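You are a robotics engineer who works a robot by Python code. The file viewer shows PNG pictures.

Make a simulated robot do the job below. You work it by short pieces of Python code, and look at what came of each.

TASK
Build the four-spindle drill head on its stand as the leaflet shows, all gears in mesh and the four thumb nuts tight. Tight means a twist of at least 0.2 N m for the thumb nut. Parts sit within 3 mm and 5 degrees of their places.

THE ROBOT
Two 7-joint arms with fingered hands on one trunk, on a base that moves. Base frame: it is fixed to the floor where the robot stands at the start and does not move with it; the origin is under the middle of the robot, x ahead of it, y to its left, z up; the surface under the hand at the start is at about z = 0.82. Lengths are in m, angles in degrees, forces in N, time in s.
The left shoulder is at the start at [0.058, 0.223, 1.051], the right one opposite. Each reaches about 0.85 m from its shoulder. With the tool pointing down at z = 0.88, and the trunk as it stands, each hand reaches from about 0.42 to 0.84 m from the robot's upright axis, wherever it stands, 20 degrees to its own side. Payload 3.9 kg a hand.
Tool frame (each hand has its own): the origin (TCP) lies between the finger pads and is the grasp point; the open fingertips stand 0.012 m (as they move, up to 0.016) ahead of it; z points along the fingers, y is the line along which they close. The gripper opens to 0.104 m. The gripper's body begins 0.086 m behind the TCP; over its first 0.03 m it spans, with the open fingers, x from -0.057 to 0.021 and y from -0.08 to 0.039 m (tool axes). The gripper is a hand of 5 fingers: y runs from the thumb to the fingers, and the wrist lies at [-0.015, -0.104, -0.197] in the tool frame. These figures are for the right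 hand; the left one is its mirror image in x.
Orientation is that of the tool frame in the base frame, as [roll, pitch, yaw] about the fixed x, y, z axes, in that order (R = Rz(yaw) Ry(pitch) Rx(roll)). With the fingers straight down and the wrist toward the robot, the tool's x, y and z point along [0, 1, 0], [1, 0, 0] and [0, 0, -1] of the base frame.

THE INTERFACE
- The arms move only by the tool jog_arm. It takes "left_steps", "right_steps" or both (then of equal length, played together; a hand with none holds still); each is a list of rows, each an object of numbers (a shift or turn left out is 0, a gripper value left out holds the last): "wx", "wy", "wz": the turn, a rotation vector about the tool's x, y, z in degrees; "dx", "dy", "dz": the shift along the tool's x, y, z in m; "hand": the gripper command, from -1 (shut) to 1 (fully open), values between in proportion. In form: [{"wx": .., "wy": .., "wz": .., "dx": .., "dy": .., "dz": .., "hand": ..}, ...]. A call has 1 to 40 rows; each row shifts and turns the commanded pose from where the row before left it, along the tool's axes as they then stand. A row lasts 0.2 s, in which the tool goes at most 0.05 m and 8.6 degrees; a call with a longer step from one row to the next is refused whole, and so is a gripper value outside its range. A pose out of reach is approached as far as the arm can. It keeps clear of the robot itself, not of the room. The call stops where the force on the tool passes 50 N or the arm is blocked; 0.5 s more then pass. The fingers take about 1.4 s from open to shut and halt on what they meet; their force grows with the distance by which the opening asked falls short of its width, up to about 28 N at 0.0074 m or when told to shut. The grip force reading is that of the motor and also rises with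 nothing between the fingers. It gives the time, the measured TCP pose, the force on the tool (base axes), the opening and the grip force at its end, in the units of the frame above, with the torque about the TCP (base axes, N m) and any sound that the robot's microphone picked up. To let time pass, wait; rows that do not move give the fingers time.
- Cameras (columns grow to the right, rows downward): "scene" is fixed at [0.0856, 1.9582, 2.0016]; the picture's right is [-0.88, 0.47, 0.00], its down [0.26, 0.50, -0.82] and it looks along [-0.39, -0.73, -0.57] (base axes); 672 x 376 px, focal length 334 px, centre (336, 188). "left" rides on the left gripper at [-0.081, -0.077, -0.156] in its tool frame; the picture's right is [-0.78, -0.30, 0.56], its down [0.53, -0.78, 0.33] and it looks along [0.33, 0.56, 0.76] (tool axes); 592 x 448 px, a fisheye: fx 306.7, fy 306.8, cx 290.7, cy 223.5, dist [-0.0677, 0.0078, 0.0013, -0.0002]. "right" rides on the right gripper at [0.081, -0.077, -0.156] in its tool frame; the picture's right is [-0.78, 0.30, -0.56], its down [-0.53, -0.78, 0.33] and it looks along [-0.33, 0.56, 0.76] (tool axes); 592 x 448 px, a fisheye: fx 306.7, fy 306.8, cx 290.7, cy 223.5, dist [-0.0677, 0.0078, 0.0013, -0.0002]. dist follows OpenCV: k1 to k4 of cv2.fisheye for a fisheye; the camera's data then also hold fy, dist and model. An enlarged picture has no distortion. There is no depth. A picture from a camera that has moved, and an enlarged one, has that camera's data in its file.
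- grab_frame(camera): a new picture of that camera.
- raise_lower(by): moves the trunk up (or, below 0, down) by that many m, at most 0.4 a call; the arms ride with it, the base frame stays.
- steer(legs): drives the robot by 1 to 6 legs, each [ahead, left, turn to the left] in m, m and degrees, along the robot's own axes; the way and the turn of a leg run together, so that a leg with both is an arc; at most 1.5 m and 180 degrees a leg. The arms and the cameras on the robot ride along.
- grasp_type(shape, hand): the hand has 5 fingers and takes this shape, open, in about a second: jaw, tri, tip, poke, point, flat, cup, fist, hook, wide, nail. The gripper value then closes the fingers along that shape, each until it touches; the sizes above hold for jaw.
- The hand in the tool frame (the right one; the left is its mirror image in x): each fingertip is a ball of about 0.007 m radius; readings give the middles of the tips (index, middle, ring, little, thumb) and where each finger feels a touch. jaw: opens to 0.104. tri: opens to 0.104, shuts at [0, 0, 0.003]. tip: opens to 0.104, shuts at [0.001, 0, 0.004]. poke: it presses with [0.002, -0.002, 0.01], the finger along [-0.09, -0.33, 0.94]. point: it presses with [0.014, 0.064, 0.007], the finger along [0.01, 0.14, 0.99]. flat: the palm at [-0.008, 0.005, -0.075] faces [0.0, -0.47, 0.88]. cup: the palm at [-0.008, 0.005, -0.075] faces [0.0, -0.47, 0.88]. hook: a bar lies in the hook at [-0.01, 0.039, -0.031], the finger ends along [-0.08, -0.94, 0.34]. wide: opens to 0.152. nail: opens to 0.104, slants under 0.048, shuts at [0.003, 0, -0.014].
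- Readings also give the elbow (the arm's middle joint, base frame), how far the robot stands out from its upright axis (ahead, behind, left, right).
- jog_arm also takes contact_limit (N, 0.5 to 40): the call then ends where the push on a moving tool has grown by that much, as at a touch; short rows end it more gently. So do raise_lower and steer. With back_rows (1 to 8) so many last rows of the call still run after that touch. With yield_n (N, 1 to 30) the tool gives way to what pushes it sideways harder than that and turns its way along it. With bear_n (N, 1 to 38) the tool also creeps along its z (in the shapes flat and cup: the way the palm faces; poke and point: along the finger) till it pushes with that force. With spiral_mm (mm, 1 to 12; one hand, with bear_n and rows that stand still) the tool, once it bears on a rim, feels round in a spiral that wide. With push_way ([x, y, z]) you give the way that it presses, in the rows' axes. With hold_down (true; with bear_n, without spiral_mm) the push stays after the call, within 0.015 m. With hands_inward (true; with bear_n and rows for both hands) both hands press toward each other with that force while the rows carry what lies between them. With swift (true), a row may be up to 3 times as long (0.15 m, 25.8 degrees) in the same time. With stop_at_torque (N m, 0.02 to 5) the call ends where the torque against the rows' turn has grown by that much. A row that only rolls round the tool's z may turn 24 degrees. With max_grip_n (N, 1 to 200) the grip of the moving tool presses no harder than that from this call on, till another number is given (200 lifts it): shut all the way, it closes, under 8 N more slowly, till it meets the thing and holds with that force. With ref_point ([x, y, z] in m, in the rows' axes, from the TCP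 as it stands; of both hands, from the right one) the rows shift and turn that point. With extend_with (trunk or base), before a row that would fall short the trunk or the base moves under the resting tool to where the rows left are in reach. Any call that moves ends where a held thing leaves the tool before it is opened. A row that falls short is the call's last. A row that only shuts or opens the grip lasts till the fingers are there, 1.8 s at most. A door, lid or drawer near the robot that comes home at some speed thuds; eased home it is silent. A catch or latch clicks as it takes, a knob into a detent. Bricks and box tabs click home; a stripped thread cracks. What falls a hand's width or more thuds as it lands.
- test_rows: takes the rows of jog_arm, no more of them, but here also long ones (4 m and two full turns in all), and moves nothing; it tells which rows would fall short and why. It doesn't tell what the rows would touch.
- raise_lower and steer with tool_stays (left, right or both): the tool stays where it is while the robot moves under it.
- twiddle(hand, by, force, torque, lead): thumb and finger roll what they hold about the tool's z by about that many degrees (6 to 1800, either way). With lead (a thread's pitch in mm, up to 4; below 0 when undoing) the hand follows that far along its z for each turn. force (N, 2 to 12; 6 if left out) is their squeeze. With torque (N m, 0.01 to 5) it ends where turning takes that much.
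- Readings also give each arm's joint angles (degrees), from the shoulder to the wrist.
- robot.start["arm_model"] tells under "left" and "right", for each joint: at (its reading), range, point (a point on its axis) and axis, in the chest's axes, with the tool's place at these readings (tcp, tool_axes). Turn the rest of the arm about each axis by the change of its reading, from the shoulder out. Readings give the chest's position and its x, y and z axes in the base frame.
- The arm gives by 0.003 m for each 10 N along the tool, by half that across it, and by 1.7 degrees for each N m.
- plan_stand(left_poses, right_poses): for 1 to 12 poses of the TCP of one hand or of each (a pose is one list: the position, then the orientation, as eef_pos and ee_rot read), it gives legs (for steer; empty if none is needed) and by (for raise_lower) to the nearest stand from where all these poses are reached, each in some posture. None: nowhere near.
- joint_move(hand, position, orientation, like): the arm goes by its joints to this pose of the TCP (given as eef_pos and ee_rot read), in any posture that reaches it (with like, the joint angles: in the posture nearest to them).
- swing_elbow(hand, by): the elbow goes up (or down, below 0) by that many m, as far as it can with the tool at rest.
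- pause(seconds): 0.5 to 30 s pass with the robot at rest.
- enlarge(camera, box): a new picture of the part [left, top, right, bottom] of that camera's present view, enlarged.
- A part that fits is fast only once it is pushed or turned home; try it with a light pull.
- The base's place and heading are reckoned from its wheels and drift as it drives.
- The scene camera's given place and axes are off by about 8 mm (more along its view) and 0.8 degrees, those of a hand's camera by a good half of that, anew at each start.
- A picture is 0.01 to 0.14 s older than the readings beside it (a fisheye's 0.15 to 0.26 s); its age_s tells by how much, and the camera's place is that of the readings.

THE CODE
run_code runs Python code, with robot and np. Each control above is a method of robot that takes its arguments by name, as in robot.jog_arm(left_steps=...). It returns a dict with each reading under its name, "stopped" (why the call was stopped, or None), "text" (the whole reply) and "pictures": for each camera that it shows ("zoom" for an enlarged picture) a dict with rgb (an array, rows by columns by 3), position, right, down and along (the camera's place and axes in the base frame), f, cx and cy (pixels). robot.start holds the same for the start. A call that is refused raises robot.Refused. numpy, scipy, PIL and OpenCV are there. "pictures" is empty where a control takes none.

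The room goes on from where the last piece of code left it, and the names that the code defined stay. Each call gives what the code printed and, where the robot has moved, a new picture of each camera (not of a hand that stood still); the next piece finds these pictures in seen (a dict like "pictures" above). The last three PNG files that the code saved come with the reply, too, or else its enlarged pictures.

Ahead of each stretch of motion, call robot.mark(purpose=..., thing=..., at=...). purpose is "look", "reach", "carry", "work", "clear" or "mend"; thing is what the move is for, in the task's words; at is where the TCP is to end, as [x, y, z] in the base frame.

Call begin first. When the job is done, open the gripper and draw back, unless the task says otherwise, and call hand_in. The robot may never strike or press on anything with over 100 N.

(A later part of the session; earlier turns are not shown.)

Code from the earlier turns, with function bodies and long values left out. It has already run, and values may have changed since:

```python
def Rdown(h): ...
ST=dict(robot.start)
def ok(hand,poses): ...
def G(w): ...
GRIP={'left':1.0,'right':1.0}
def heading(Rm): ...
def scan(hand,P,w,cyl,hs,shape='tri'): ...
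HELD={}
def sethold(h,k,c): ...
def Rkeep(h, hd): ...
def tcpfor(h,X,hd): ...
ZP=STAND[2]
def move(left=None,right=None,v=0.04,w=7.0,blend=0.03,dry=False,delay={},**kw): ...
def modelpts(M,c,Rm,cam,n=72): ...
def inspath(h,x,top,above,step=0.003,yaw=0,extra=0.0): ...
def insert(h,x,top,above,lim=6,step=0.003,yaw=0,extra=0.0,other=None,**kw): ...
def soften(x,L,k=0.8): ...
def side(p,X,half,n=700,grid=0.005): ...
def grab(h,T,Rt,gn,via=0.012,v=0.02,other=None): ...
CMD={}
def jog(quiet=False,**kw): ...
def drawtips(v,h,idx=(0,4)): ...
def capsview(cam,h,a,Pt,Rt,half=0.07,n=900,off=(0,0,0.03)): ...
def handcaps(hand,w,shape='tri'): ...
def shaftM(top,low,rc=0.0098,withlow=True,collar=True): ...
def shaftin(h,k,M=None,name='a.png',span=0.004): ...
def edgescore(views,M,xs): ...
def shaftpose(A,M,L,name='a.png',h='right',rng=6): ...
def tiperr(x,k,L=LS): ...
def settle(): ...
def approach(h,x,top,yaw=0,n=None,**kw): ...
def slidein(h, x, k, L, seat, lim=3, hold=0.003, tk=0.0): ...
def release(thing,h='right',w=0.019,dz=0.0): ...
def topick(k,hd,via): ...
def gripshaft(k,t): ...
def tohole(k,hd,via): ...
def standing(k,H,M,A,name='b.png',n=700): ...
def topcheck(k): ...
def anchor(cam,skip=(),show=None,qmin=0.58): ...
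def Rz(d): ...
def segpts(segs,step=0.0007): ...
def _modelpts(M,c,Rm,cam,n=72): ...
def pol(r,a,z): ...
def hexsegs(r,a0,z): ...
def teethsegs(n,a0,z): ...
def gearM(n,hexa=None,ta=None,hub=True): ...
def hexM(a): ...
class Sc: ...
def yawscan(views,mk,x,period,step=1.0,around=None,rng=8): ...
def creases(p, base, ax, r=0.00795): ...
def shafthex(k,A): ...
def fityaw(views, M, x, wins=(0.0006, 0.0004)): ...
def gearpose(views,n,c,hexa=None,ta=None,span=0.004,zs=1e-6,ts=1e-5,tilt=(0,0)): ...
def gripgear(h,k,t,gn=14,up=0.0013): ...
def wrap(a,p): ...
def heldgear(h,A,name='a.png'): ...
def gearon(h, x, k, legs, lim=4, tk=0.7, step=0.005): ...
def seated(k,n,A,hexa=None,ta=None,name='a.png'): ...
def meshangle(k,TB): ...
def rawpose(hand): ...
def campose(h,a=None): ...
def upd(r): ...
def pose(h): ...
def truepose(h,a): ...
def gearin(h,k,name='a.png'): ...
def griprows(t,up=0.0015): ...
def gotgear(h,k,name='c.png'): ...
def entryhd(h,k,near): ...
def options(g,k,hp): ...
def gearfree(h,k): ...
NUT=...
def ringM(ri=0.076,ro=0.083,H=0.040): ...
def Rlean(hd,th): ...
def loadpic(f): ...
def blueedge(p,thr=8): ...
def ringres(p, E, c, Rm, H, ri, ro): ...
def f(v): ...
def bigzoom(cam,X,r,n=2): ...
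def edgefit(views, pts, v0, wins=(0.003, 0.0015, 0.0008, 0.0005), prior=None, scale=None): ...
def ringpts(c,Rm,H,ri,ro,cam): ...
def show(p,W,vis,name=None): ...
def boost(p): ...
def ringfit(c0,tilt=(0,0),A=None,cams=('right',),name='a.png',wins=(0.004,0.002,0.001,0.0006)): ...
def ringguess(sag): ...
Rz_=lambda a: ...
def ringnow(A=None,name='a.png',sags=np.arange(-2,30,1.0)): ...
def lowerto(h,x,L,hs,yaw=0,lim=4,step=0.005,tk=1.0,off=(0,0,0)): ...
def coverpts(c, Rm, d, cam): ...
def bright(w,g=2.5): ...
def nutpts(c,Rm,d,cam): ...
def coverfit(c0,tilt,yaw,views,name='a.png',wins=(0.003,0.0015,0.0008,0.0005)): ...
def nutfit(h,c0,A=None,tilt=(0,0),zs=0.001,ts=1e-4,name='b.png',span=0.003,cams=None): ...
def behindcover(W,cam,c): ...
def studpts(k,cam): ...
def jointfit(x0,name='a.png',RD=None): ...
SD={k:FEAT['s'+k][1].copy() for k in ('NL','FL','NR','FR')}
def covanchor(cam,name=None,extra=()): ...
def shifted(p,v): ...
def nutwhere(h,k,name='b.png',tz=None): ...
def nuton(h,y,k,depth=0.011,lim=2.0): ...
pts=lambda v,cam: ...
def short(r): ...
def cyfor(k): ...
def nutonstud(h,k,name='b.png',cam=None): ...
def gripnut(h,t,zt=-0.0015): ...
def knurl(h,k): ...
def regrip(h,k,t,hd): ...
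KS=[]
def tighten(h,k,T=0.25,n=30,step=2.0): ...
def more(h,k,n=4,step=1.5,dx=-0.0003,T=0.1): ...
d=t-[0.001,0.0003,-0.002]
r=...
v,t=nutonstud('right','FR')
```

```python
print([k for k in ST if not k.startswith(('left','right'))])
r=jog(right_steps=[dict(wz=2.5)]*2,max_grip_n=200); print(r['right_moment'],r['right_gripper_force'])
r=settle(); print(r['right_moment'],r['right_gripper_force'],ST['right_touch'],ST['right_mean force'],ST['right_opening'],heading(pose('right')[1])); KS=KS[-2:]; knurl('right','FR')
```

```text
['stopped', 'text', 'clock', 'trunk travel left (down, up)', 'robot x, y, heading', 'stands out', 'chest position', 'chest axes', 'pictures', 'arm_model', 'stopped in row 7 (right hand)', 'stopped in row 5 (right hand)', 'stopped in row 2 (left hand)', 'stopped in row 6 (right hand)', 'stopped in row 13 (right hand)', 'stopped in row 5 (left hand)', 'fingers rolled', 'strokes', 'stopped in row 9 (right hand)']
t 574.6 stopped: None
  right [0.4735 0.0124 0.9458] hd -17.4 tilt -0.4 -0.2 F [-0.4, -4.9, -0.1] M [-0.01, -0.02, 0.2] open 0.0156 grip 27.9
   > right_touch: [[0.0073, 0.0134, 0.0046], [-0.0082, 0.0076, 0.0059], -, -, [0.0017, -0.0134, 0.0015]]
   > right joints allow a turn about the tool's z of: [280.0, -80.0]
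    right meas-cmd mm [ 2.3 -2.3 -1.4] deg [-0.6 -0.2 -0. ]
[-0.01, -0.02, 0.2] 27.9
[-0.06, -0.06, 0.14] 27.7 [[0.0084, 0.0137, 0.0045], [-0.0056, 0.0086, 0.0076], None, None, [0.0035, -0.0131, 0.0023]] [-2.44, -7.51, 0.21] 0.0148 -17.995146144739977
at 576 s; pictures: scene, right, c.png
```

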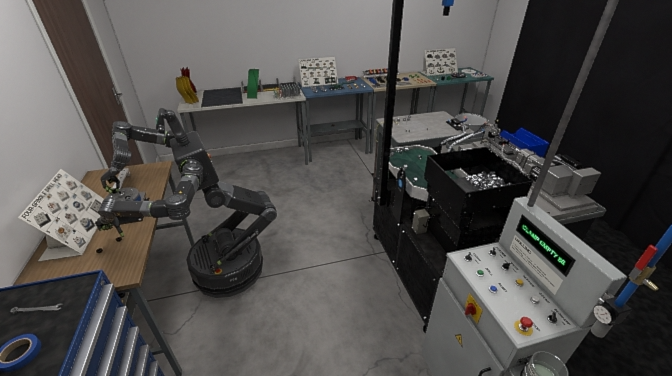

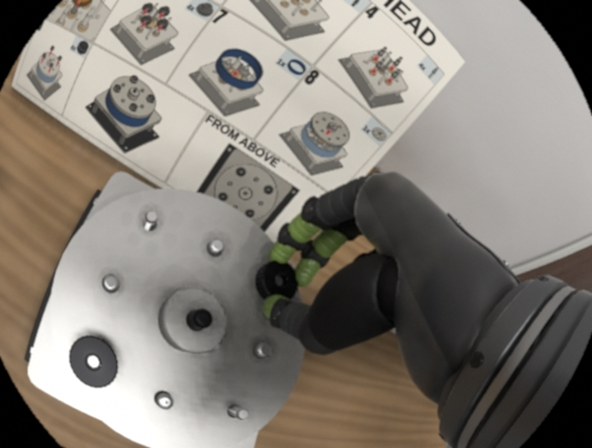

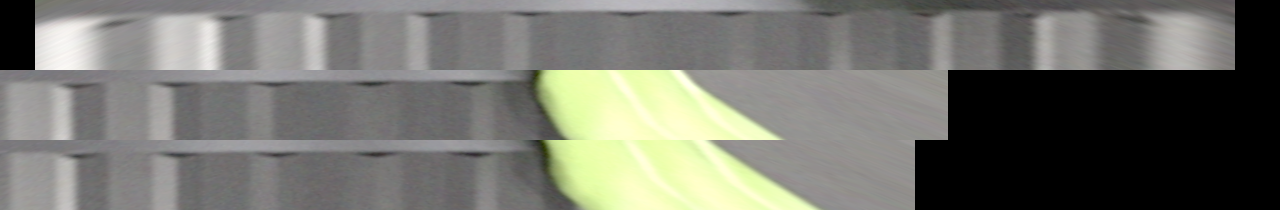

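```python
ON=['NL','FR']
robot.mark(purpose='clear',thing='thumb nut',at=[0.47,-0.20,1.0])
r=jog(right_steps=[dict(hand=G(0.04))],quiet=True)
Pr,Rr=pose('right'); g=GRIP['right']
xb,tb=nutfit('left',NUT['B'],zs=1e-6,name=None,span=0.005); NUT['B']=xb[:3].copy()
r=move(right=[(Pr+[0,0,0.03],Rr,g),(Pr+[0,-0.04,0.05],Rr,g),(np.array([0.47,-0.20,1.0]),Rdown(-15),G(0.06))],
       left=[(NUT['B']+[0,0,0.022],Rdown(-58),G(0.05)),(NUT['B']+[0,0,0.004],Rdown(-58),G(0.04))],v=0.035); settle()
xb,tb=nutfit('left',NUT['B'],zs=1e-6,name=None); xb2,tb2=nutfit('left',xb[:3],zs=0.01)
```

```text
right meas-cmd mm [ 0.6 -5.7 -1.1] deg [-0.8  0.  -1. ]
nut top [0.4856 0.3087 0.8363] tilt [-0. -0.] q 0.85 156 in tool [ 1.2   2.61 48.62]
t 581.1 stopped: None
  left [0.4852 0.3105 0.8413] hd -58.1 tilt 0.1 -0.3 F [0.7, -0.3, -0.1] M [0.0, -0.03, 0.01] open 0.0422 grip 2.3
  right [ 0.4725 -0.1975  0.9984] hd -14.5 tilt -0.0 0.7 F [0.2, -0.3, 0.5] M [-0.01, 0.01, 0.02] open 0.0575 grip 0.1
   > left joints allow a turn about the tool's z of: [150.0, -180.0]
   > right joints allow a turn about the tool's z of: [300.0, -60.0]
    left meas-cmd mm [-0.5  1.8  1. ] deg [-0.1  0.3 -0.1]
    right meas-cmd mm [-0.6 -2.5  0.2] deg [-0.1 -0.2 -0.5]
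nut top [0.4858 0.3106 0.8363] tilt [-0.  0.] q 0.76 156 in tool [0.7  0.25 5.25]
nut top [0.4871 0.3103 0.8341] tilt [-0.  0.] q 0.81 156 in tool [1.69 1.17 7.46]
at 582 s; pictures: scene, right, left, b.png
```

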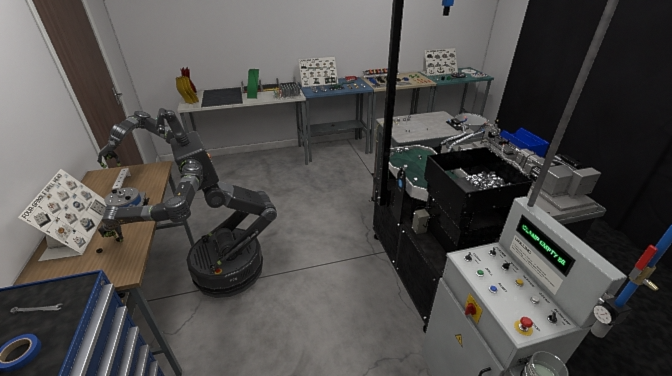

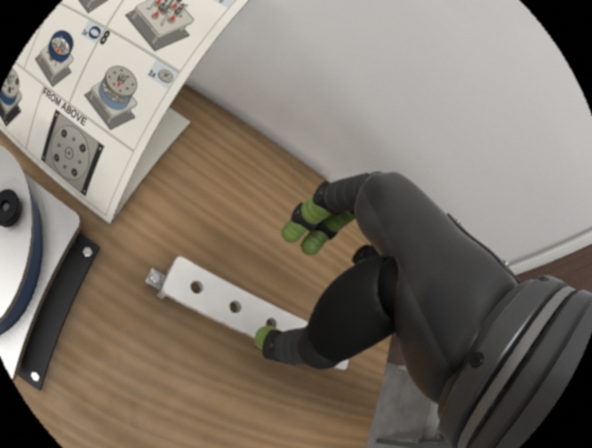

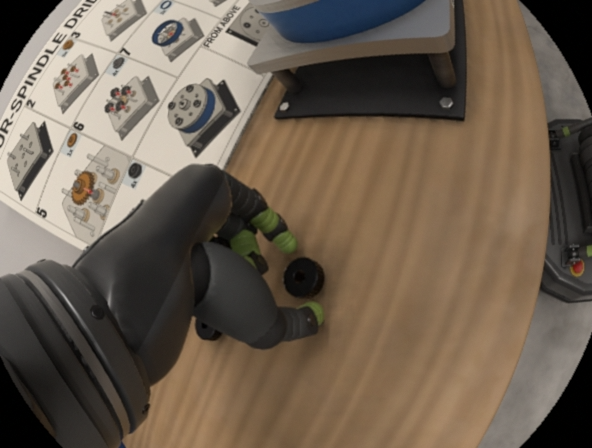

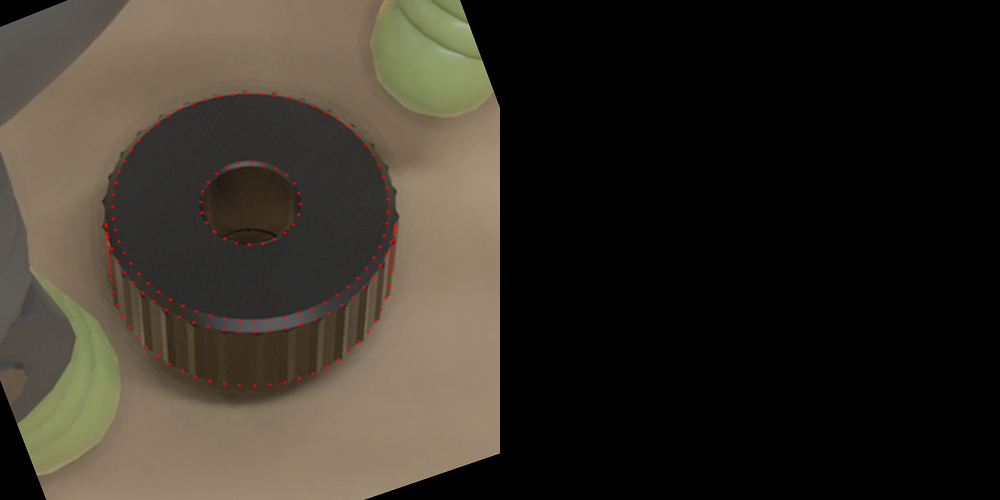

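```python
def picknut(h,t,n):
    robot.mark(purpose='reach',thing='thumb nut',at=NUT[n].tolist()); d=t-[0,0.0,-0.002]
    jog(**{h+'_steps':[dict(dx=float(d[0]),dy=float(d[1]),dz=float(d[2]*0.5)),dict(dz=float(d[2]*0.5)),dict(dx=0.0),dict(hand=-1.0)]},max_grip_n=7); settle()
    P,Rm=pose(h); xn,tn=nutfit(h,P+Rm@[0,0.0004,-0.002],zs=0.01,name='a.png'); print(ST[h+'_touch'],ST[h+'_mean force'])
    assert -0.004<tn[2]<0.0 and abs(tn[0])<0.0025
    sethold(h,'nut',xn[:3]); HELD[h]['t']=HELD[h]['t']-np.array([0.00025,0.00025,0.0005])
def carrynut(h,k,hd,via):
    P,Rm=pose(h); X=tcpfor(h,SD[k]+[0,0,0.022],hd); h0=heading(Rm)
    robot.mark(purpose='carry',thing='thumb nut',at=X.tolist())
    W=[(P+[0,0,0.03],Rm,-1)]+[(np.array(q),Rkeep(h,hh),-1) for q,hh in via]+[(np.r_[X[:2],0.982],Rkeep(h,hd),-1),(X,Rkeep(h,hd),-1)]
    move(**{h:W},v=0.035); settle(); return nutwhere(h,k)
picknut('left',(tb+tb2)/2,'B')
y=carrynut('left','FL',-58,[([0.488,0.26,0.95],-58),([0.492,0.15,0.987],-58)])
```

```text
t 583.6 stopped: None
  left [0.4876 0.3096 0.8321] hd -58.0 tilt 0.0 -0.3 F [0.0, -0.4, 1.4] M [0.01, 0.01, 0.02] open 0.0219 grip 6.0
   > left_mean force: [0.26, -0.32, 1.57]
   > left_touch: [[-0.0018, 0.0126, 0.0045], -, -, -, [-0.0017, -0.0152, 0.004]]
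   > right_mean force: [-0.01, -0.01, -0.08]
   > left joints allow a turn about the tool's z of: [150.0, -180.0]
    left meas-cmd mm [0.6 0.9 0.1] deg [-0.1  0.3  0. ]
nut top [0.4869 0.3094 0.8333] tilt [-0.  0.] q 0.82 144 in tool [-0.51  0.06 -1.07]
[[-0.0016, 0.0142, 0.0059], None, None, None, [-0.0019, -0.0148, 0.0042]] [0.0, 0.43, 1.74]
t 586.8 stopped: None
  left [0.4925 0.1002 0.9646] hd -57.9 tilt 0.0 -0.2 F [-0.8, -0.4, -1.1] M [0.03, -0.01, 0.0] open 0.0224 grip 2.6
   > left_touch: [[-0.0012, 0.0136, 0.0046], -, -, -, [-0.0022, -0.0138, 0.0025]]
   > left joints allow a turn about the tool's z of: [160.0, -190.0]
    left meas-cmd mm [-0.4  1.   1.1] deg [-0.1  0.2  0. ]
left cover anchor [0.52 2.43 0.05] q 0.92 276
nut top [0.4918 0.0982 0.9657] tilt [0.7 0.5] q 0.88 147 in tool [-1.08  0.96 -1.52]
nut top - stud top [-0.66  0.42 21.99] free fit [-0.62  0.42 21.94] in tool [-1.1   0.93 -1.57]
at 587 s; pictures: scene, left, a.png, b.png
```

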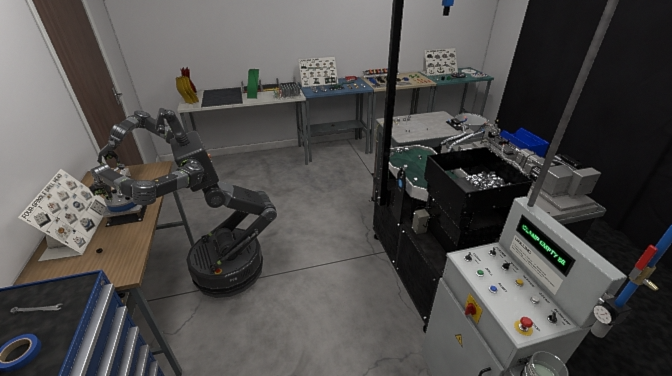

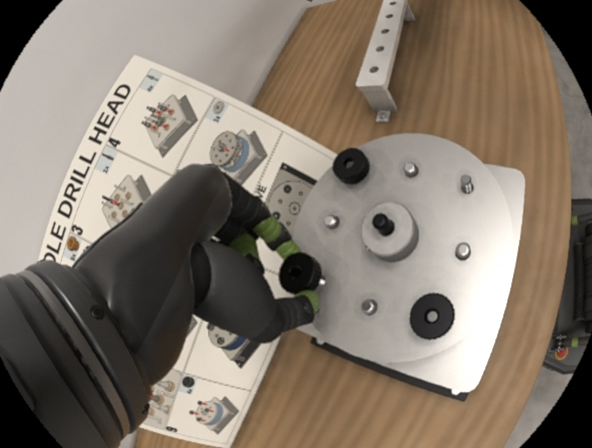

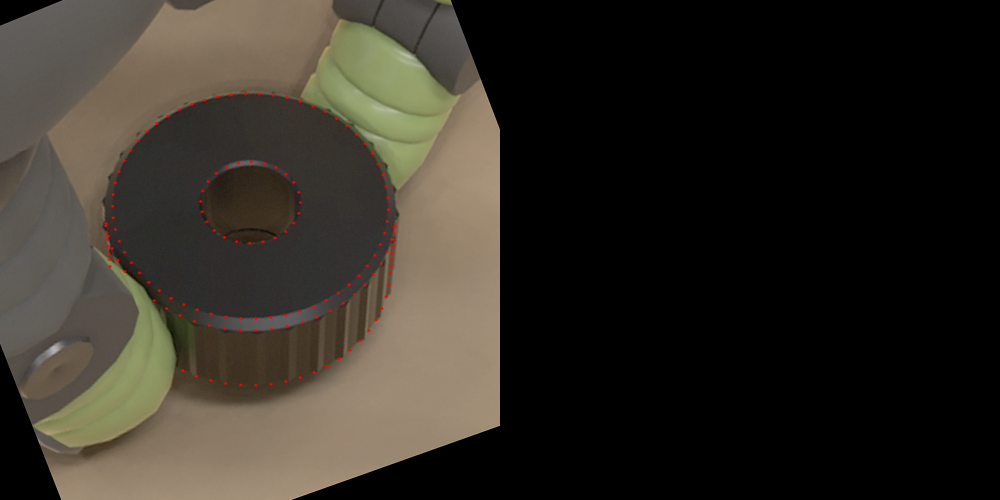

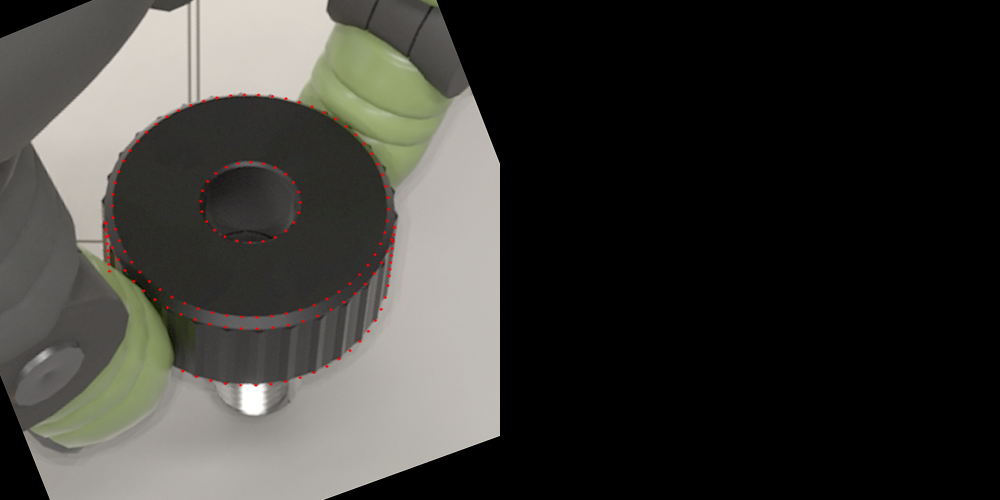

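```python
print(ST['clock'],ON,ST['left_gripper_force'],ST['left_opening'])
y=nutwhere('left','FL',name=None)
robot.mark(purpose='carry',thing='thumb nut',at=(SD['FL']+[0,0,0.007]).tolist())
r=nuton('left',y,'FL',depth=0.0075); settle()
print(ST['left_mean force'],ST['left_touch'],ST['left_gripper_force']); y=nutwhere('left','FL')
```

```text
587.3 ['NL', 'FR'] 3.4 0.0224
left cover anchor [0.52 2.43 0.05] q 0.93 277
nut top [0.4918 0.0982 0.9657] tilt [0.7 0.5] q 0.89 147 in tool [-1.09  0.94 -1.54]
nut top - stud top [-0.66  0.43 21.99] free fit [-0.64  0.42 21.96] in tool [-1.1   0.93 -1.57]
    left meas-cmd mm [ 1.1 -0.1  0.9] deg [-0.1  0.1  0.1]
stopped: None sank mm 14.280032139318056
[0.48, 1.41, -0.13] [[-0.0031, 0.012, 0.0046], None, None, None, [-0.0021, -0.0144, 0.0026]] 3.3
left cover anchor [-0.8   2.31  0.76] q 0.94 268
nut top [0.4945 0.0979 0.9514] tilt [-0.7  0.3] q 0.92 145 in tool [-0.54  0.51 -1.52]
nut top - stud top [ 0.72 -0.01  8.38] free fit [ 0.76 -0.02  8.33] in tool [-0.57  0.49 -1.57]
at 590 s; pictures: scene, left, b.png
```

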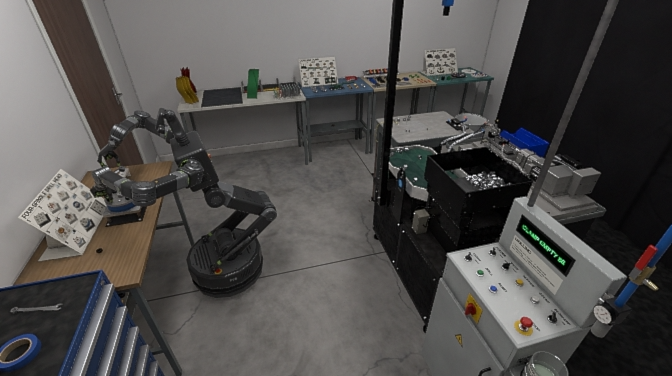

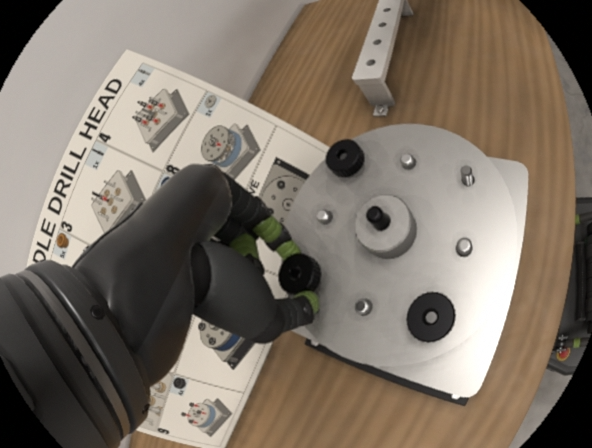

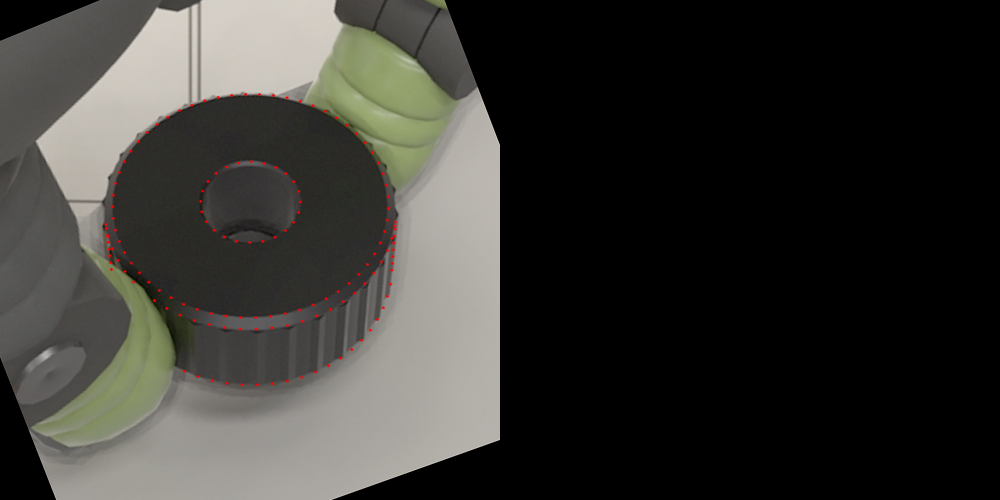

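```python
robot.mark(purpose='work',thing='thumb nut',at=(pose('left')[0]-[0,0,0.004]).tolist())
r=upd(robot.twiddle(hand='left',by=1000,lead=1.25)); short(r); print(r['left_moment'],r['left_eef_pos'],r['left_ee_rot'],r['left_opening']); CMD.clear(); GRIP['left']=G(r['left_opening'])
v,t=nutonstud('left','FL'); print(heading(pose('left')[1]))
for w in (0.02,0.034): scan('left',np.r_[SD['FL'][:2],ZP+0.0625],w,cyfor('FL'),range(-120,1,10),'tri')
```

```text
{'stopped': None, 'clock': 643.8, 'fingers rolled': 999.0, 'strokes': 27}
['clock: 643.8', 'fingers rolled: 999.0', 'strokes: 27']
[-0.02, 0.03, 0.0] [0.4948, 0.0997, 0.9461] [180.0, 0.3, 32.1] 0.0306
left cover anchor [-0.07  3.57  0.67] q 0.91 269
FL nut top - stud top [ 0.21 -0.02  4.23] tilt [0.2 1.2] q 0.92 in tool [-1.13 -0.63 -0.52]
-57.9711742137882
left -120:8 -110:8 -100:9 -90:10 -80:9 -70:10 -60:11 -50:14 -40:14 -30:12 -20:12 -10:13 0:14
left -120:3 -110:4 -100:5 -90:6 -80:5 -70:6 -60:8 -50:12 -40:10 -30:8 -20:7 -10:8 0:11
at 644 s; pictures: scene, left, b.png
```

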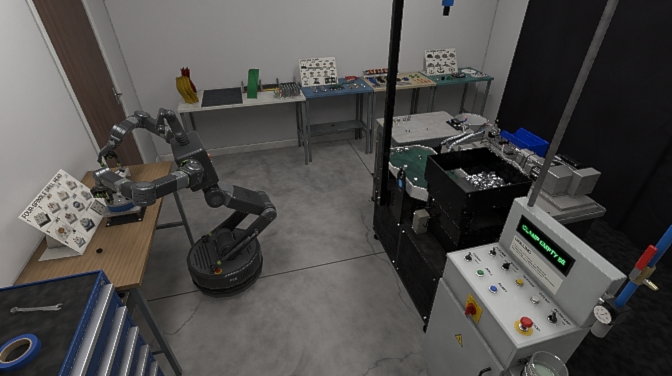

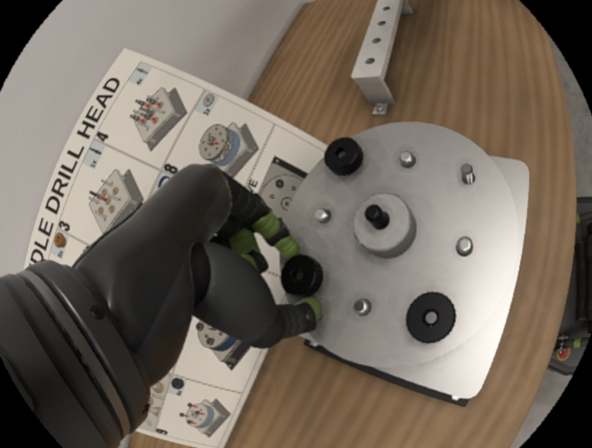

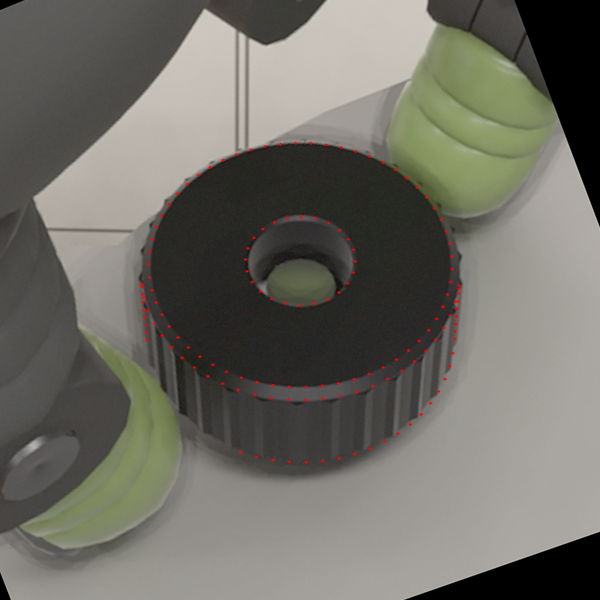

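```python
def snug(h,k,t,hd,n=20,step=4.0,T=0.28,shape=True):
    P,Rm=pose(h); c=P+Rm@t
    robot.mark(purpose='reach',thing='thumb nut',at=(c-[0,0,0.002]).tolist())
    move(**{h:[(np.r_[(P[:2]+c[:2])/2,P[2]+0.006],Rm,G(0.04)),(c+[0,0,0.012],Rdown(hd),G(0.045))]},v=0.02,w=8)
    upd(robot.grasp_type(shape='tri',hand=h)); GRIP[h]=1.0
    v,t=nutonstud(h,k,name=None); d=t-[0.0005,0.0003,-0.002]
    rows=[dict(dx=float(d[0]*a),dy=float(d[1]*a),dz=float(d[2]*b),hand=G(w)) for a,b,w in ((0.5,0.1,0.08),(0.5,0.25,0.06),(0,0.3,0.045),(0,0.25,0.038),(0,0.1,0.036))]+[dict(dx=0.0),dict(hand=-1.0),dict(dx=0.0),dict(dx=0.0)]
    r=jog(**{h+'_steps':rows},max_grip_n=28); print('gripped',r[h+'_moment'],r[h+'_gripper_force'])
    turn(h,n,step,T)
def turn(h,n,step,T):
    robot.mark(purpose='work',thing='thumb nut',at=pose(h)[0].tolist()); h0=heading(pose(h)[1])
    r=jog(**{h+'_steps':[dict(wz=step)]*n},stop_at_torque=T,quiet=True); short(r); m=[r[h+'_moment']]
    r=settle(); m.append(r[h+'_moment']); print('moments',m,'turned %.1f'%(h0-heading(pose(h)[1])),ST[h+'_touch'],ST[h+'_mean force'],ST[h+'_opening'],ST[h+'_gripper_force'])
    jog(**{h+'_steps':[dict(hand=G(0.036))]},quiet=True)
print(ok('left',[(SD['FL']+[0,0,0.015],Rdown(-10)),(SD['FL']+[0,0,0.002],Rdown(-10)),(SD['FL']+[0,0,0.002],Rdown(-95))]))
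snug('left','FL',t,-10)
v,t=nutonstud('left','FL'); KA=[];KS=[]; knurl('left','FL')
```

```text
ok
t 646.7 stopped: None
  left [0.494  0.0996 0.9582] hd -10.1 tilt -0.2 -0.0 F [-0.3, 0.1, -0.3] M [0.01, -0.01, -0.03] open 0.0448 grip 0.0
   > left joints allow a turn about the tool's z of: [210.0, -140.0]
    left meas-cmd mm [ 0.7  3.  -1.2] deg [-0.1 -0.2 -0.1]
left cover anchor [-1.1   0.47  0.92] q 0.88 250
FL nut top - stud top [ 0.02 -0.05  4.24] tilt [-0.4  0.7] q 0.78 in tool [ 0.08 -0.12 10.83]
t 650.9 stopped: None
  left [0.4932 0.0983 0.9453] hd -10.2 tilt -0.2 -0.2 F [3.6, -1.4, 0.3] M [-0.04, 0.0, -0.01] open 0.0144 grip 28.1
   > left_mean force: [1.29, -0.46, 0.94]
   > left_touch: [[-0.0054, 0.011, 0.004], [0.0056, 0.0108, 0.0035], -, -, [0.0009, -0.0136, 0.0032]]
   > right_mean force: [0.05, -0.07, -0.09]
   > left joints allow a turn about the tool's z of: [210.0, -140.0]
    left meas-cmd mm [ 0.5  2.  -1.2] deg [-0.2 -0.1 -0.2]
gripped [-0.04, 0.0, -0.01] 28.1
    left meas-cmd mm [-2.   0.8 -1.1] deg [-0.3 -0.1  0.2]
{'stopped': None, 'clock': 655.4}
['clock: 655.4', "left joints allow a turn about the tool's z of: [130.0, -220.0]"]
moments [[-0.01, 0.05, 0.02], [-0.03, 0.06, -0.05]] turned 79.6 [[-0.0099, 0.0091, 0.0039], [0.0095, 0.0108, 0.0039], None, None, [0.0013, -0.0129, 0.0029]] [1.17, -2.36, 0.15] 0.0133 28.3
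    left meas-cmd mm [-1.7  1.5 -1.1] deg [-0.3 -0.1  0.2]
left cover anchor [1.42 3.45 0.85] q 0.92 311
FL nut top - stud top [0.32 0.04 4.04] tilt [-0.1  1. ] q 0.86 in tool [ 0.77  1.03 -1.56]
at 657 s; pictures: scene, left, b.png, c.png
```

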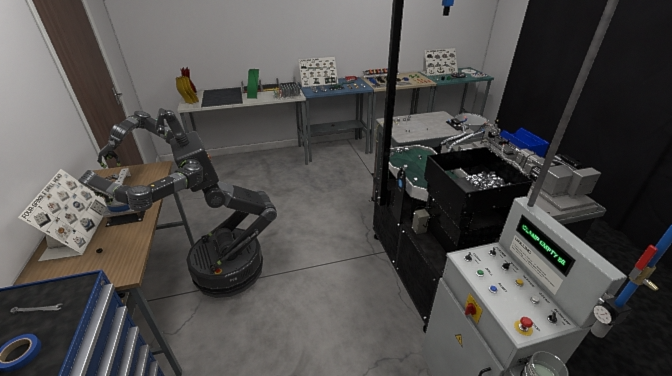

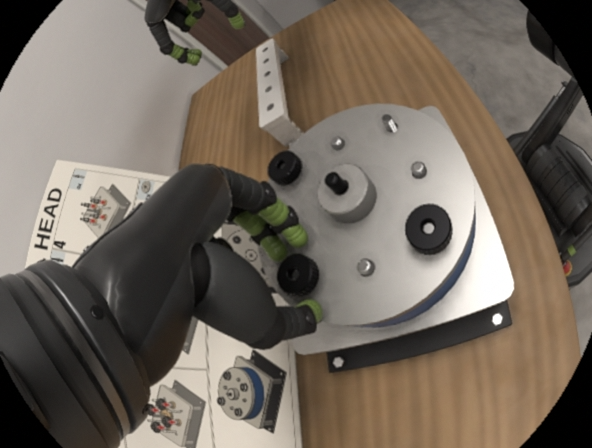

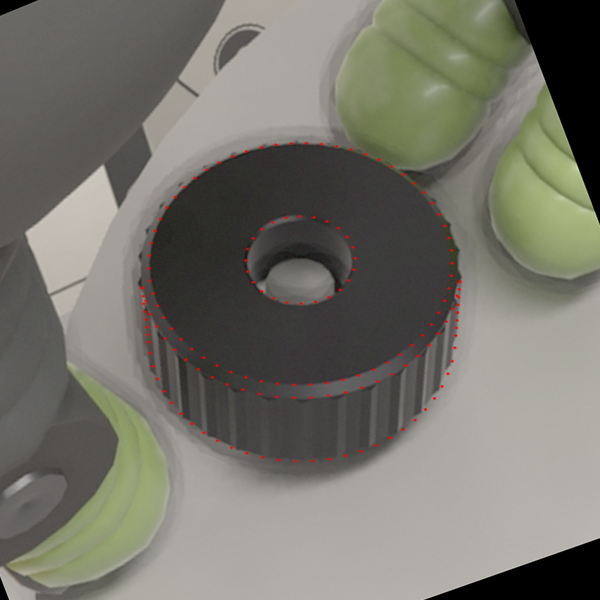

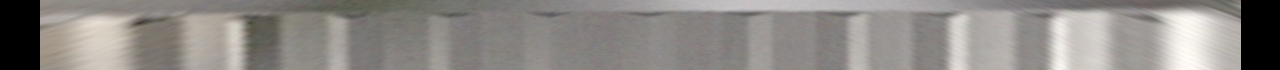

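```python
def stroke(h,k,t,hd,n=18,step=4.5,T=0.28):
    P,Rm=pose(h); c=P+Rm@t; robot.mark(purpose='work',thing='thumb nut',at=(c-[0,0,0.002]).tolist())
    R1=Rdown(hd); move(**{h:[(c-R1@[0.0005,0.0003,-0.0015],R1,G(0.035))]},v=0.02,w=8)
    r=jog(**{h+'_steps':[dict(hand=-1.0),dict(dx=0.0)]},max_grip_n=28); print('gripped',r[h+'_moment'],r[h+'_gripper_force'])
    turn(h,n,step,T)
stroke('left','FL',t,-8)
v,t=nutonstud('left','FL')
```

```text
t 660.5 stopped: None
  left [0.4936 0.0974 0.946 ] hd -8.3 tilt -0.1 0.2 F [0.6, -0.5, 0.7] M [-0.01, 0.02, -0.01] open 0.0367 grip 0.0
   > left joints allow a turn about the tool's z of: [210.0, -140.0]
    left meas-cmd mm [ 0.4  2.5 -0.6] deg [-0.1 -0.2 -0.1]
t 662.0 stopped: None
  left [0.4938 0.0973 0.9458] hd -8.4 tilt -0.1 0.2 F [2.2, -0.2, -0.1] M [0.04, -0.03, 0.01] open 0.0181 grip 19.7
   > left_mean force: [0.83, 0.01, 0.24]
   > left_touch: [[-0.007, 0.0103, 0.0039], [0.0063, 0.0115, 0.0042], -, -, [-0.0005, -0.0131, 0.0026]]
   > right_mean force: [-0.07, 0.05, 0.09]
   > left joints allow a turn about the tool's z of: [210.0, -140.0]
    left meas-cmd mm [ 0.7  2.5 -0.8] deg [-0.1 -0.2 -0.1]
gripped [0.04, -0.03, 0.01] 19.7
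    left meas-cmd mm [0. 0. 0.] deg [0. 0. 0.]
{'stopped': 'stopped in row 13 (left hand): the torque grew by the amount asked; the commanded pose is now the measured one', 'clock': 666.3}
['clock: 666.3', "left joints allow a turn about the tool's z of: [160.0, -190.0]", 'stopped in row 13 (left hand): the torque grew by the amount asked; the commanded pose is now the measured one']
moments [[-0.03, -0.01, 0.21], [-0.03, -0.04, 0.28]] turned 49.9 [[-0.0057, 0.0098, 0.0038], [0.0084, 0.0116, 0.0039], None, None, [0.0002, -0.0137, 0.0019]] [-3.01, -1.26, 0.14] 0.0154 28.0
    left meas-cmd mm [1.2 0.6 0.3] deg [ 0.1 -0.  -0.5]
left cover anchor [-0.04  1.74  0.89] q 0.95 258
FL nut top - stud top [ 0.22 -0.    4.24] tilt [0.3 1.1] q 0.88 in tool [ 3.14 -0.25 -1.95]
at 668 s; pictures: scene, left, b.png
```

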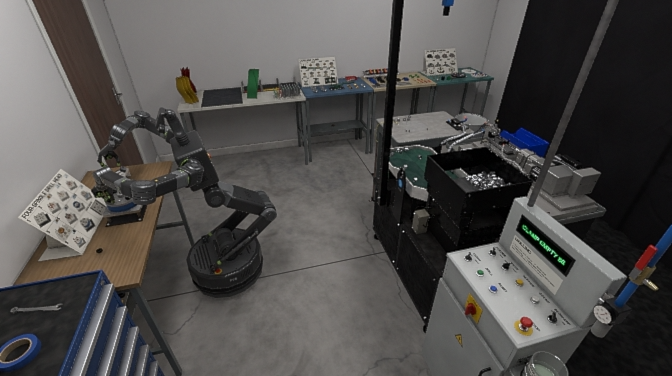

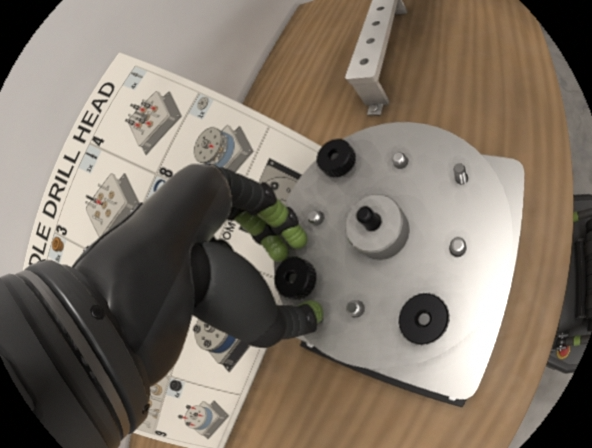

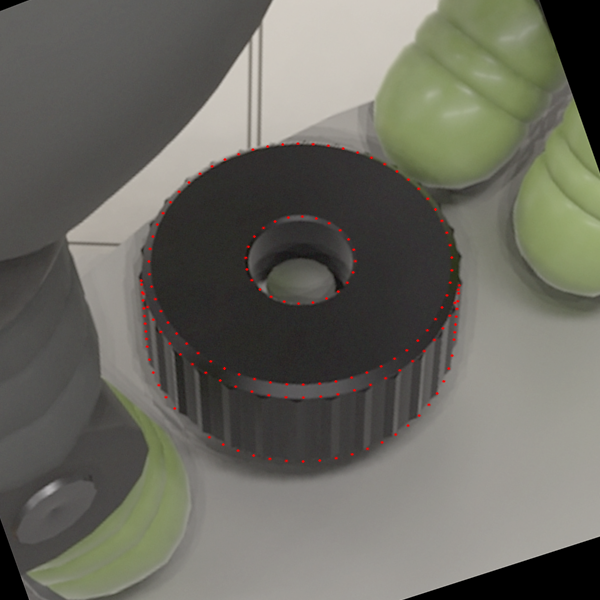

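```python
ON=['NL','FR','FL']; Pl,Rl=pose('left'); g=GRIP['left']
robot.mark(purpose='reach',thing='thumb nut',at=NUT['A'].tolist())
r=move(left=[(Pl+[0,0,0.028],Rl,g),(np.array([0.51,0.19,0.975]),Rl,g),(NUT['A']+[-0.005,-0.01,0.08],Rdown(-58),G(0.045)),(NUT['A']+[0,0,0.04],Rdown(-58),G(0.045))],v=0.04)
upd(robot.grasp_type(shape='tip',hand='left')); GRIP['left']=1.0
xa,ta_=nutfit('left',NUT['A'],zs=1e-6,name=None,span=0.005); NUT['A']=xa[:3].copy()
r=move(left=[(NUT['A']+[0,0,0.02],Rdown(-58),G(0.05)),(NUT['A']+[0,0,0.004],Rdown(-58),G(0.04))],v=0.035); settle()
xa,t1=nutfit('left',NUT['A'],zs=1e-6,name=None); xa2,t2=nutfit('left',xa[:3],zs=0.01)
print(ok('left',[(NUT['A']+[-0.02,-0.03,0.12],Rdown(-58)),(SD['NR']+[0.02,0.08,0.05],Rdown(-58)),(SD['NR']+[0,0,0.002],Rdown(-58)),(SD['NR']+[0,0,0.002],Rdown(-5)),(SD['NR']+[0,0,0.002],Rdown(-90))]))
scan('left',np.r_[SD['NR'][:2],ZP+0.0625],0.04,cyfor('NR'),range(-100,31,10),'tip')
for w in (0.02,0.034): scan('left',np.r_[SD['NR'][:2],ZP+0.0625],w,cyfor('NR'),range(-100,31,10),'tri')
```

```text
t 671.7 stopped: None
  left [0.5685 0.3576 0.8753] hd -57.7 tilt 0.1 0.0 F [-0.2, -0.9, 0.5] M [-0.01, 0.01, 0.02] open 0.0439 grip 0.0
   > left joints allow a turn about the tool's z of: [70.0, -220.0]
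    left meas-cmd mm [ 1.7 -0.8 -0.2] deg [ 0.2  0.  -0.2]
nut top [0.5691 0.3572 0.8363] tilt [-0.  0.] q 0.83 156 in tool [ 0.28  0.69 39.01]
t 675.0 stopped: None
  left [0.5693 0.3587 0.8402] hd -57.7 tilt -0.3 0.2 F [0.2, -0.8, -0.7] M [0.02, 0.01, -0.02] open 0.0344 grip 0.0
   > left joints allow a turn about the tool's z of: [80.0, -230.0]
    left meas-cmd mm [ 1.8  0.8 -0.3] deg [ 0.1 -0.3  0.1]
nut top [0.5696 0.3591 0.8363] tilt [-0.  0.] q 0.76 156 in tool [ 0.51 -0.22  3.96]
nut top [0.5715 0.3587 0.8333] tilt [-0.  0.] q 0.82 156 in tool [1.91 1.04 6.97]
ok
left -100:5 -90:5 -80:7 -70:11 -60:15 -50:14 -40:9 -30:6 -20:4 -10:4 0:7 10:7 20:2 30:-1
left -100:12 -90:12 -80:13 -70:15 -60:12 -50:9 -40:8 -30:9 -20:10 -10:10 0:7 10:4 20:4 30:5
left -100:7 -90:7 -80:9 -70:12 -60:10 -50:6 -40:4 -30:5 -20:7 -10:5 0:3 10:-1 20:-2 30:-1
at 676 s; pictures: scene, left, b.png
```

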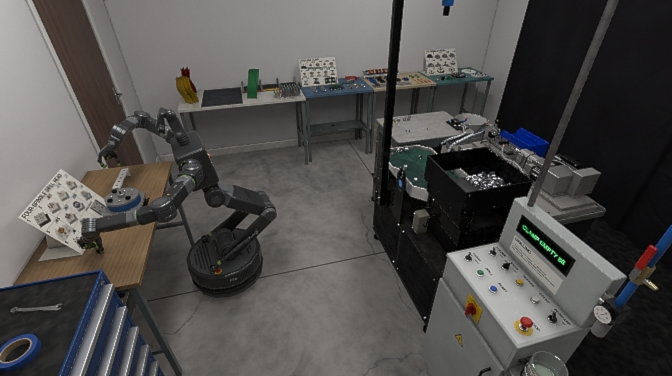

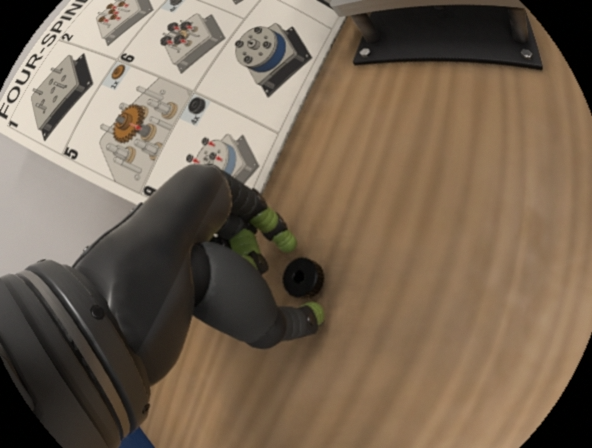

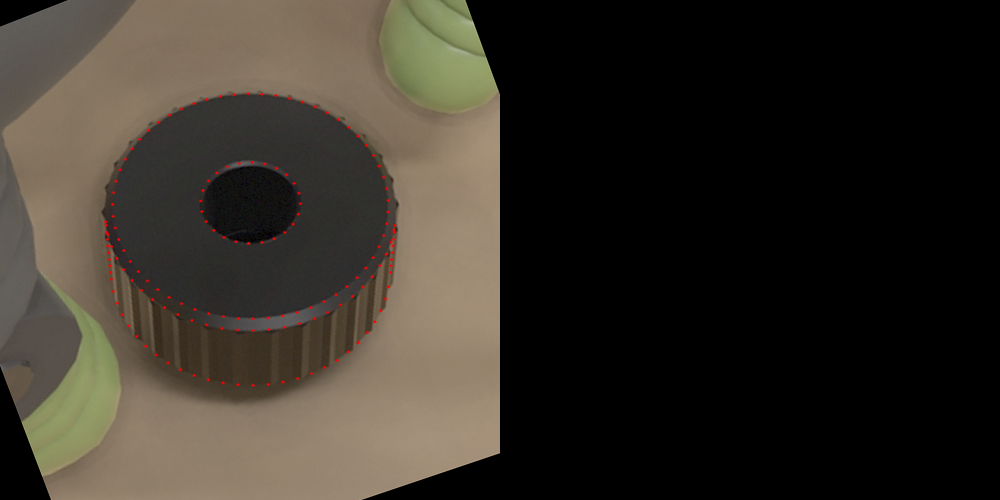

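```python
robot.mark(purpose='reach',thing='thumb nut',at=NUT['A'].tolist())
jog(left_steps=[dict(dx=0.0008,dy=0.0001,dz=0.0035),dict(dz=0.0034),dict(dx=0.0),dict(hand=-1.0)],max_grip_n=7); settle()
P,Rm=pose('left'); xn,tn=nutfit('left',P+Rm@[0,0.0004,-0.001],zs=0.01,name='a.png'); print(ST['left_touch'],ST['left_mean force'],ST['left_gripper_force'])
assert -0.004<tn[2]<0.0008 and abs(tn[0])<0.0025
sethold('left','nut',xn[:3]); HELD['left']['t']=HELD['left']['t']-np.array([0.0005,0.0005,0.001])
y=carrynut('left','NR',-58,[([0.53,0.30,0.945],-58),([0.42,0.15,0.99],-58),([0.39,0.07,0.99],-58)])
```

```text
t 677.7 stopped: None
  left [0.5691 0.3558 0.8352] hd -57.6 tilt -0.3 0.1 F [0.6, 0.8, 0.4] M [0.01, -0.01, -0.02] open 0.0222 grip 6.7
   > left_mean force: [-0.02, 0.02, -0.02]
   > left_touch: [[-0.0006, 0.0131, 0.0037], -, -, -, [0.0006, -0.0135, 0.0036]]
   > right_mean force: [0.02, 0.1, 0.23]
   > left joints allow a turn about the tool's z of: [70.0, -230.0]
    left meas-cmd mm [ 1.  -2.4  1.7] deg [ 0.  -0.3  0.2]
nut top [0.5706 0.3565 0.8349] tilt [-0. -0.] q 0.85 139 in tool [1.63 0.23 0.33]
[[-0.0008, 0.0112, 0.0043], None, None, None, [0.0002, -0.0138, 0.0022]] [0.23, -0.09, 0.01] 7.5
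t 682.4 stopped: None
  left [0.3872 0.0363 0.9648] hd -58.2 tilt -0.3 0.1 F [-0.8, 0.7, -0.1] M [0.02, 0.0, -0.01] open 0.0208 grip 7.2
   > left_touch: [[-0.0009, 0.0133, 0.0036], -, -, -, [-0.0005, -0.0134, 0.0031]]
   > left joints allow a turn about the tool's z of: [190.0, -180.0]
    left meas-cmd mm [1.9 0.1 0.4] deg [-0.  -0.2  0. ]
left cover anchor [-0.06  2.84  0.78] q 0.96 115
nut top [0.3882 0.0368 0.965 ] tilt [-2.4 -0.1] q 0.86 138 in tool [ 1.13  0.04 -0.15]
nut top - stud top [ 0.2   5.76 22.45] free fit [ 0.57  5.67 21.92] in tool [ 0.86 -0.23 -0.67]
at 683 s; pictures: scene, left, a.png, b.png
```

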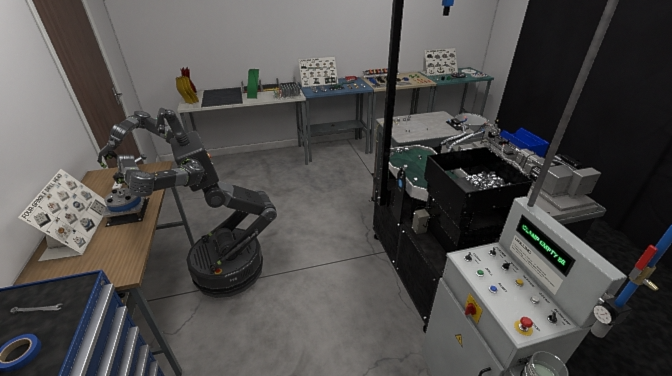

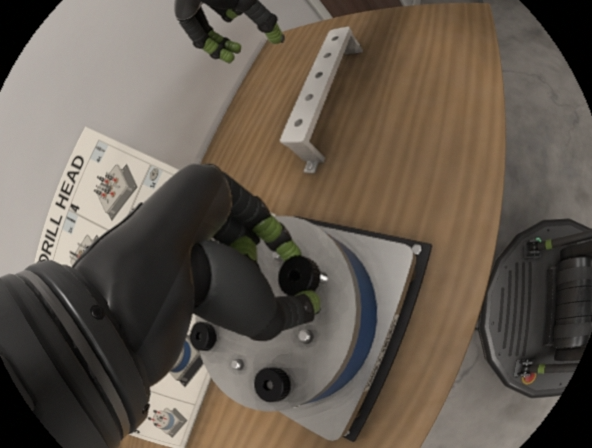

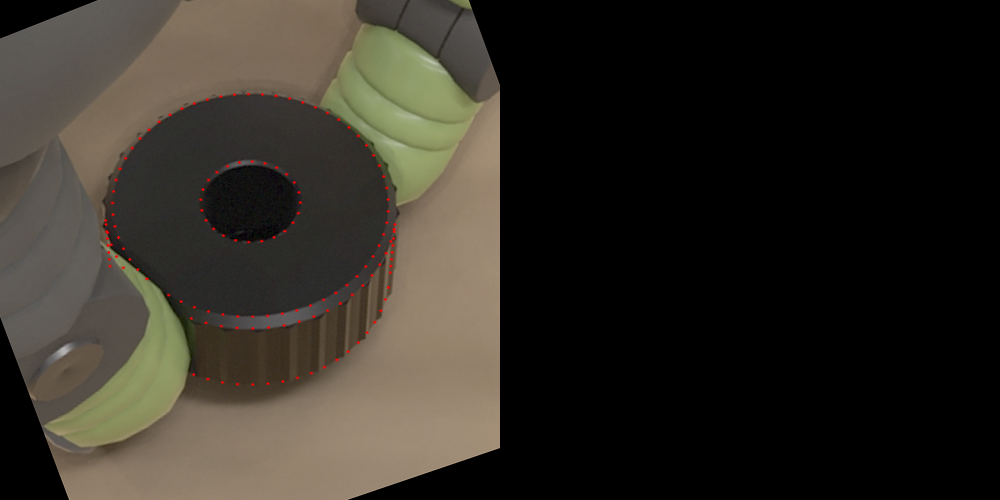

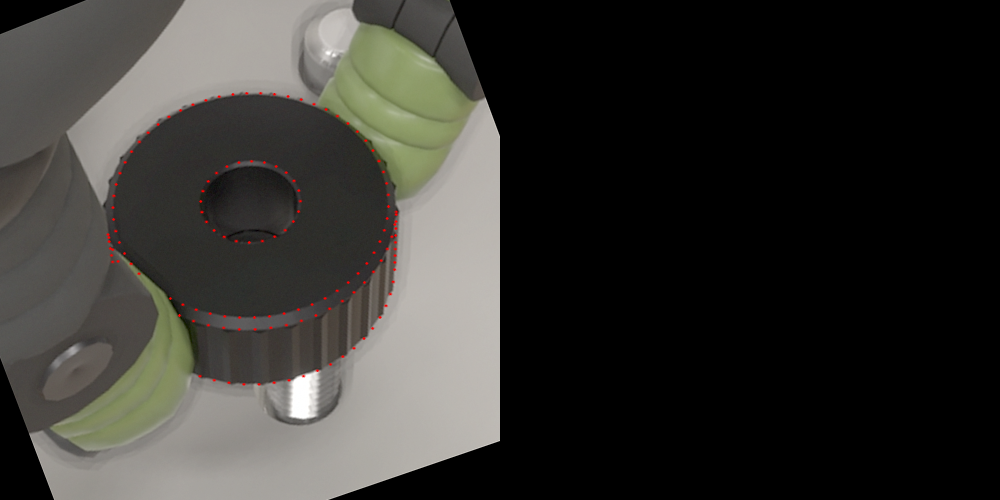

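```python
robot.mark(purpose='carry',thing='thumb nut',at=(SD['NR']+[0,0,0.007]).tolist())
r=nuton('left',y,'NR',depth=0.0075); settle()
print(ST['left_mean force'],ST['left_touch'],ST['left_gripper_force']); y=nutwhere('left','NR')
```

```text
left meas-cmd mm [0. 0. 0.] deg [0. 0. 0.]
stopped: stopped in row 9 (left hand): the force on the tool changed by as much as was asked; the commanded pose now lies on the row's line, as far along as the tool got sank mm 12.249570110840269
[0.87, 2.62, -2.85] [[-0.0012, 0.0137, 0.0038], None, None, None, [0.0013, -0.0146, 0.0035]] 7.0
left cover anchor [-1.25  3.11  0.56] q 0.94 113
nut top [0.3892 0.0309 0.9524] tilt [-0.9  0.3] q 0.83 131 in tool [1.53 0.4  0.23]
nut top - stud top [-0.28  0.14 10.01] free fit [ 0.36 -0.01  9.11] in tool [ 1.07 -0.06 -0.67]
at 686 s; pictures: scene, left, b.png
```

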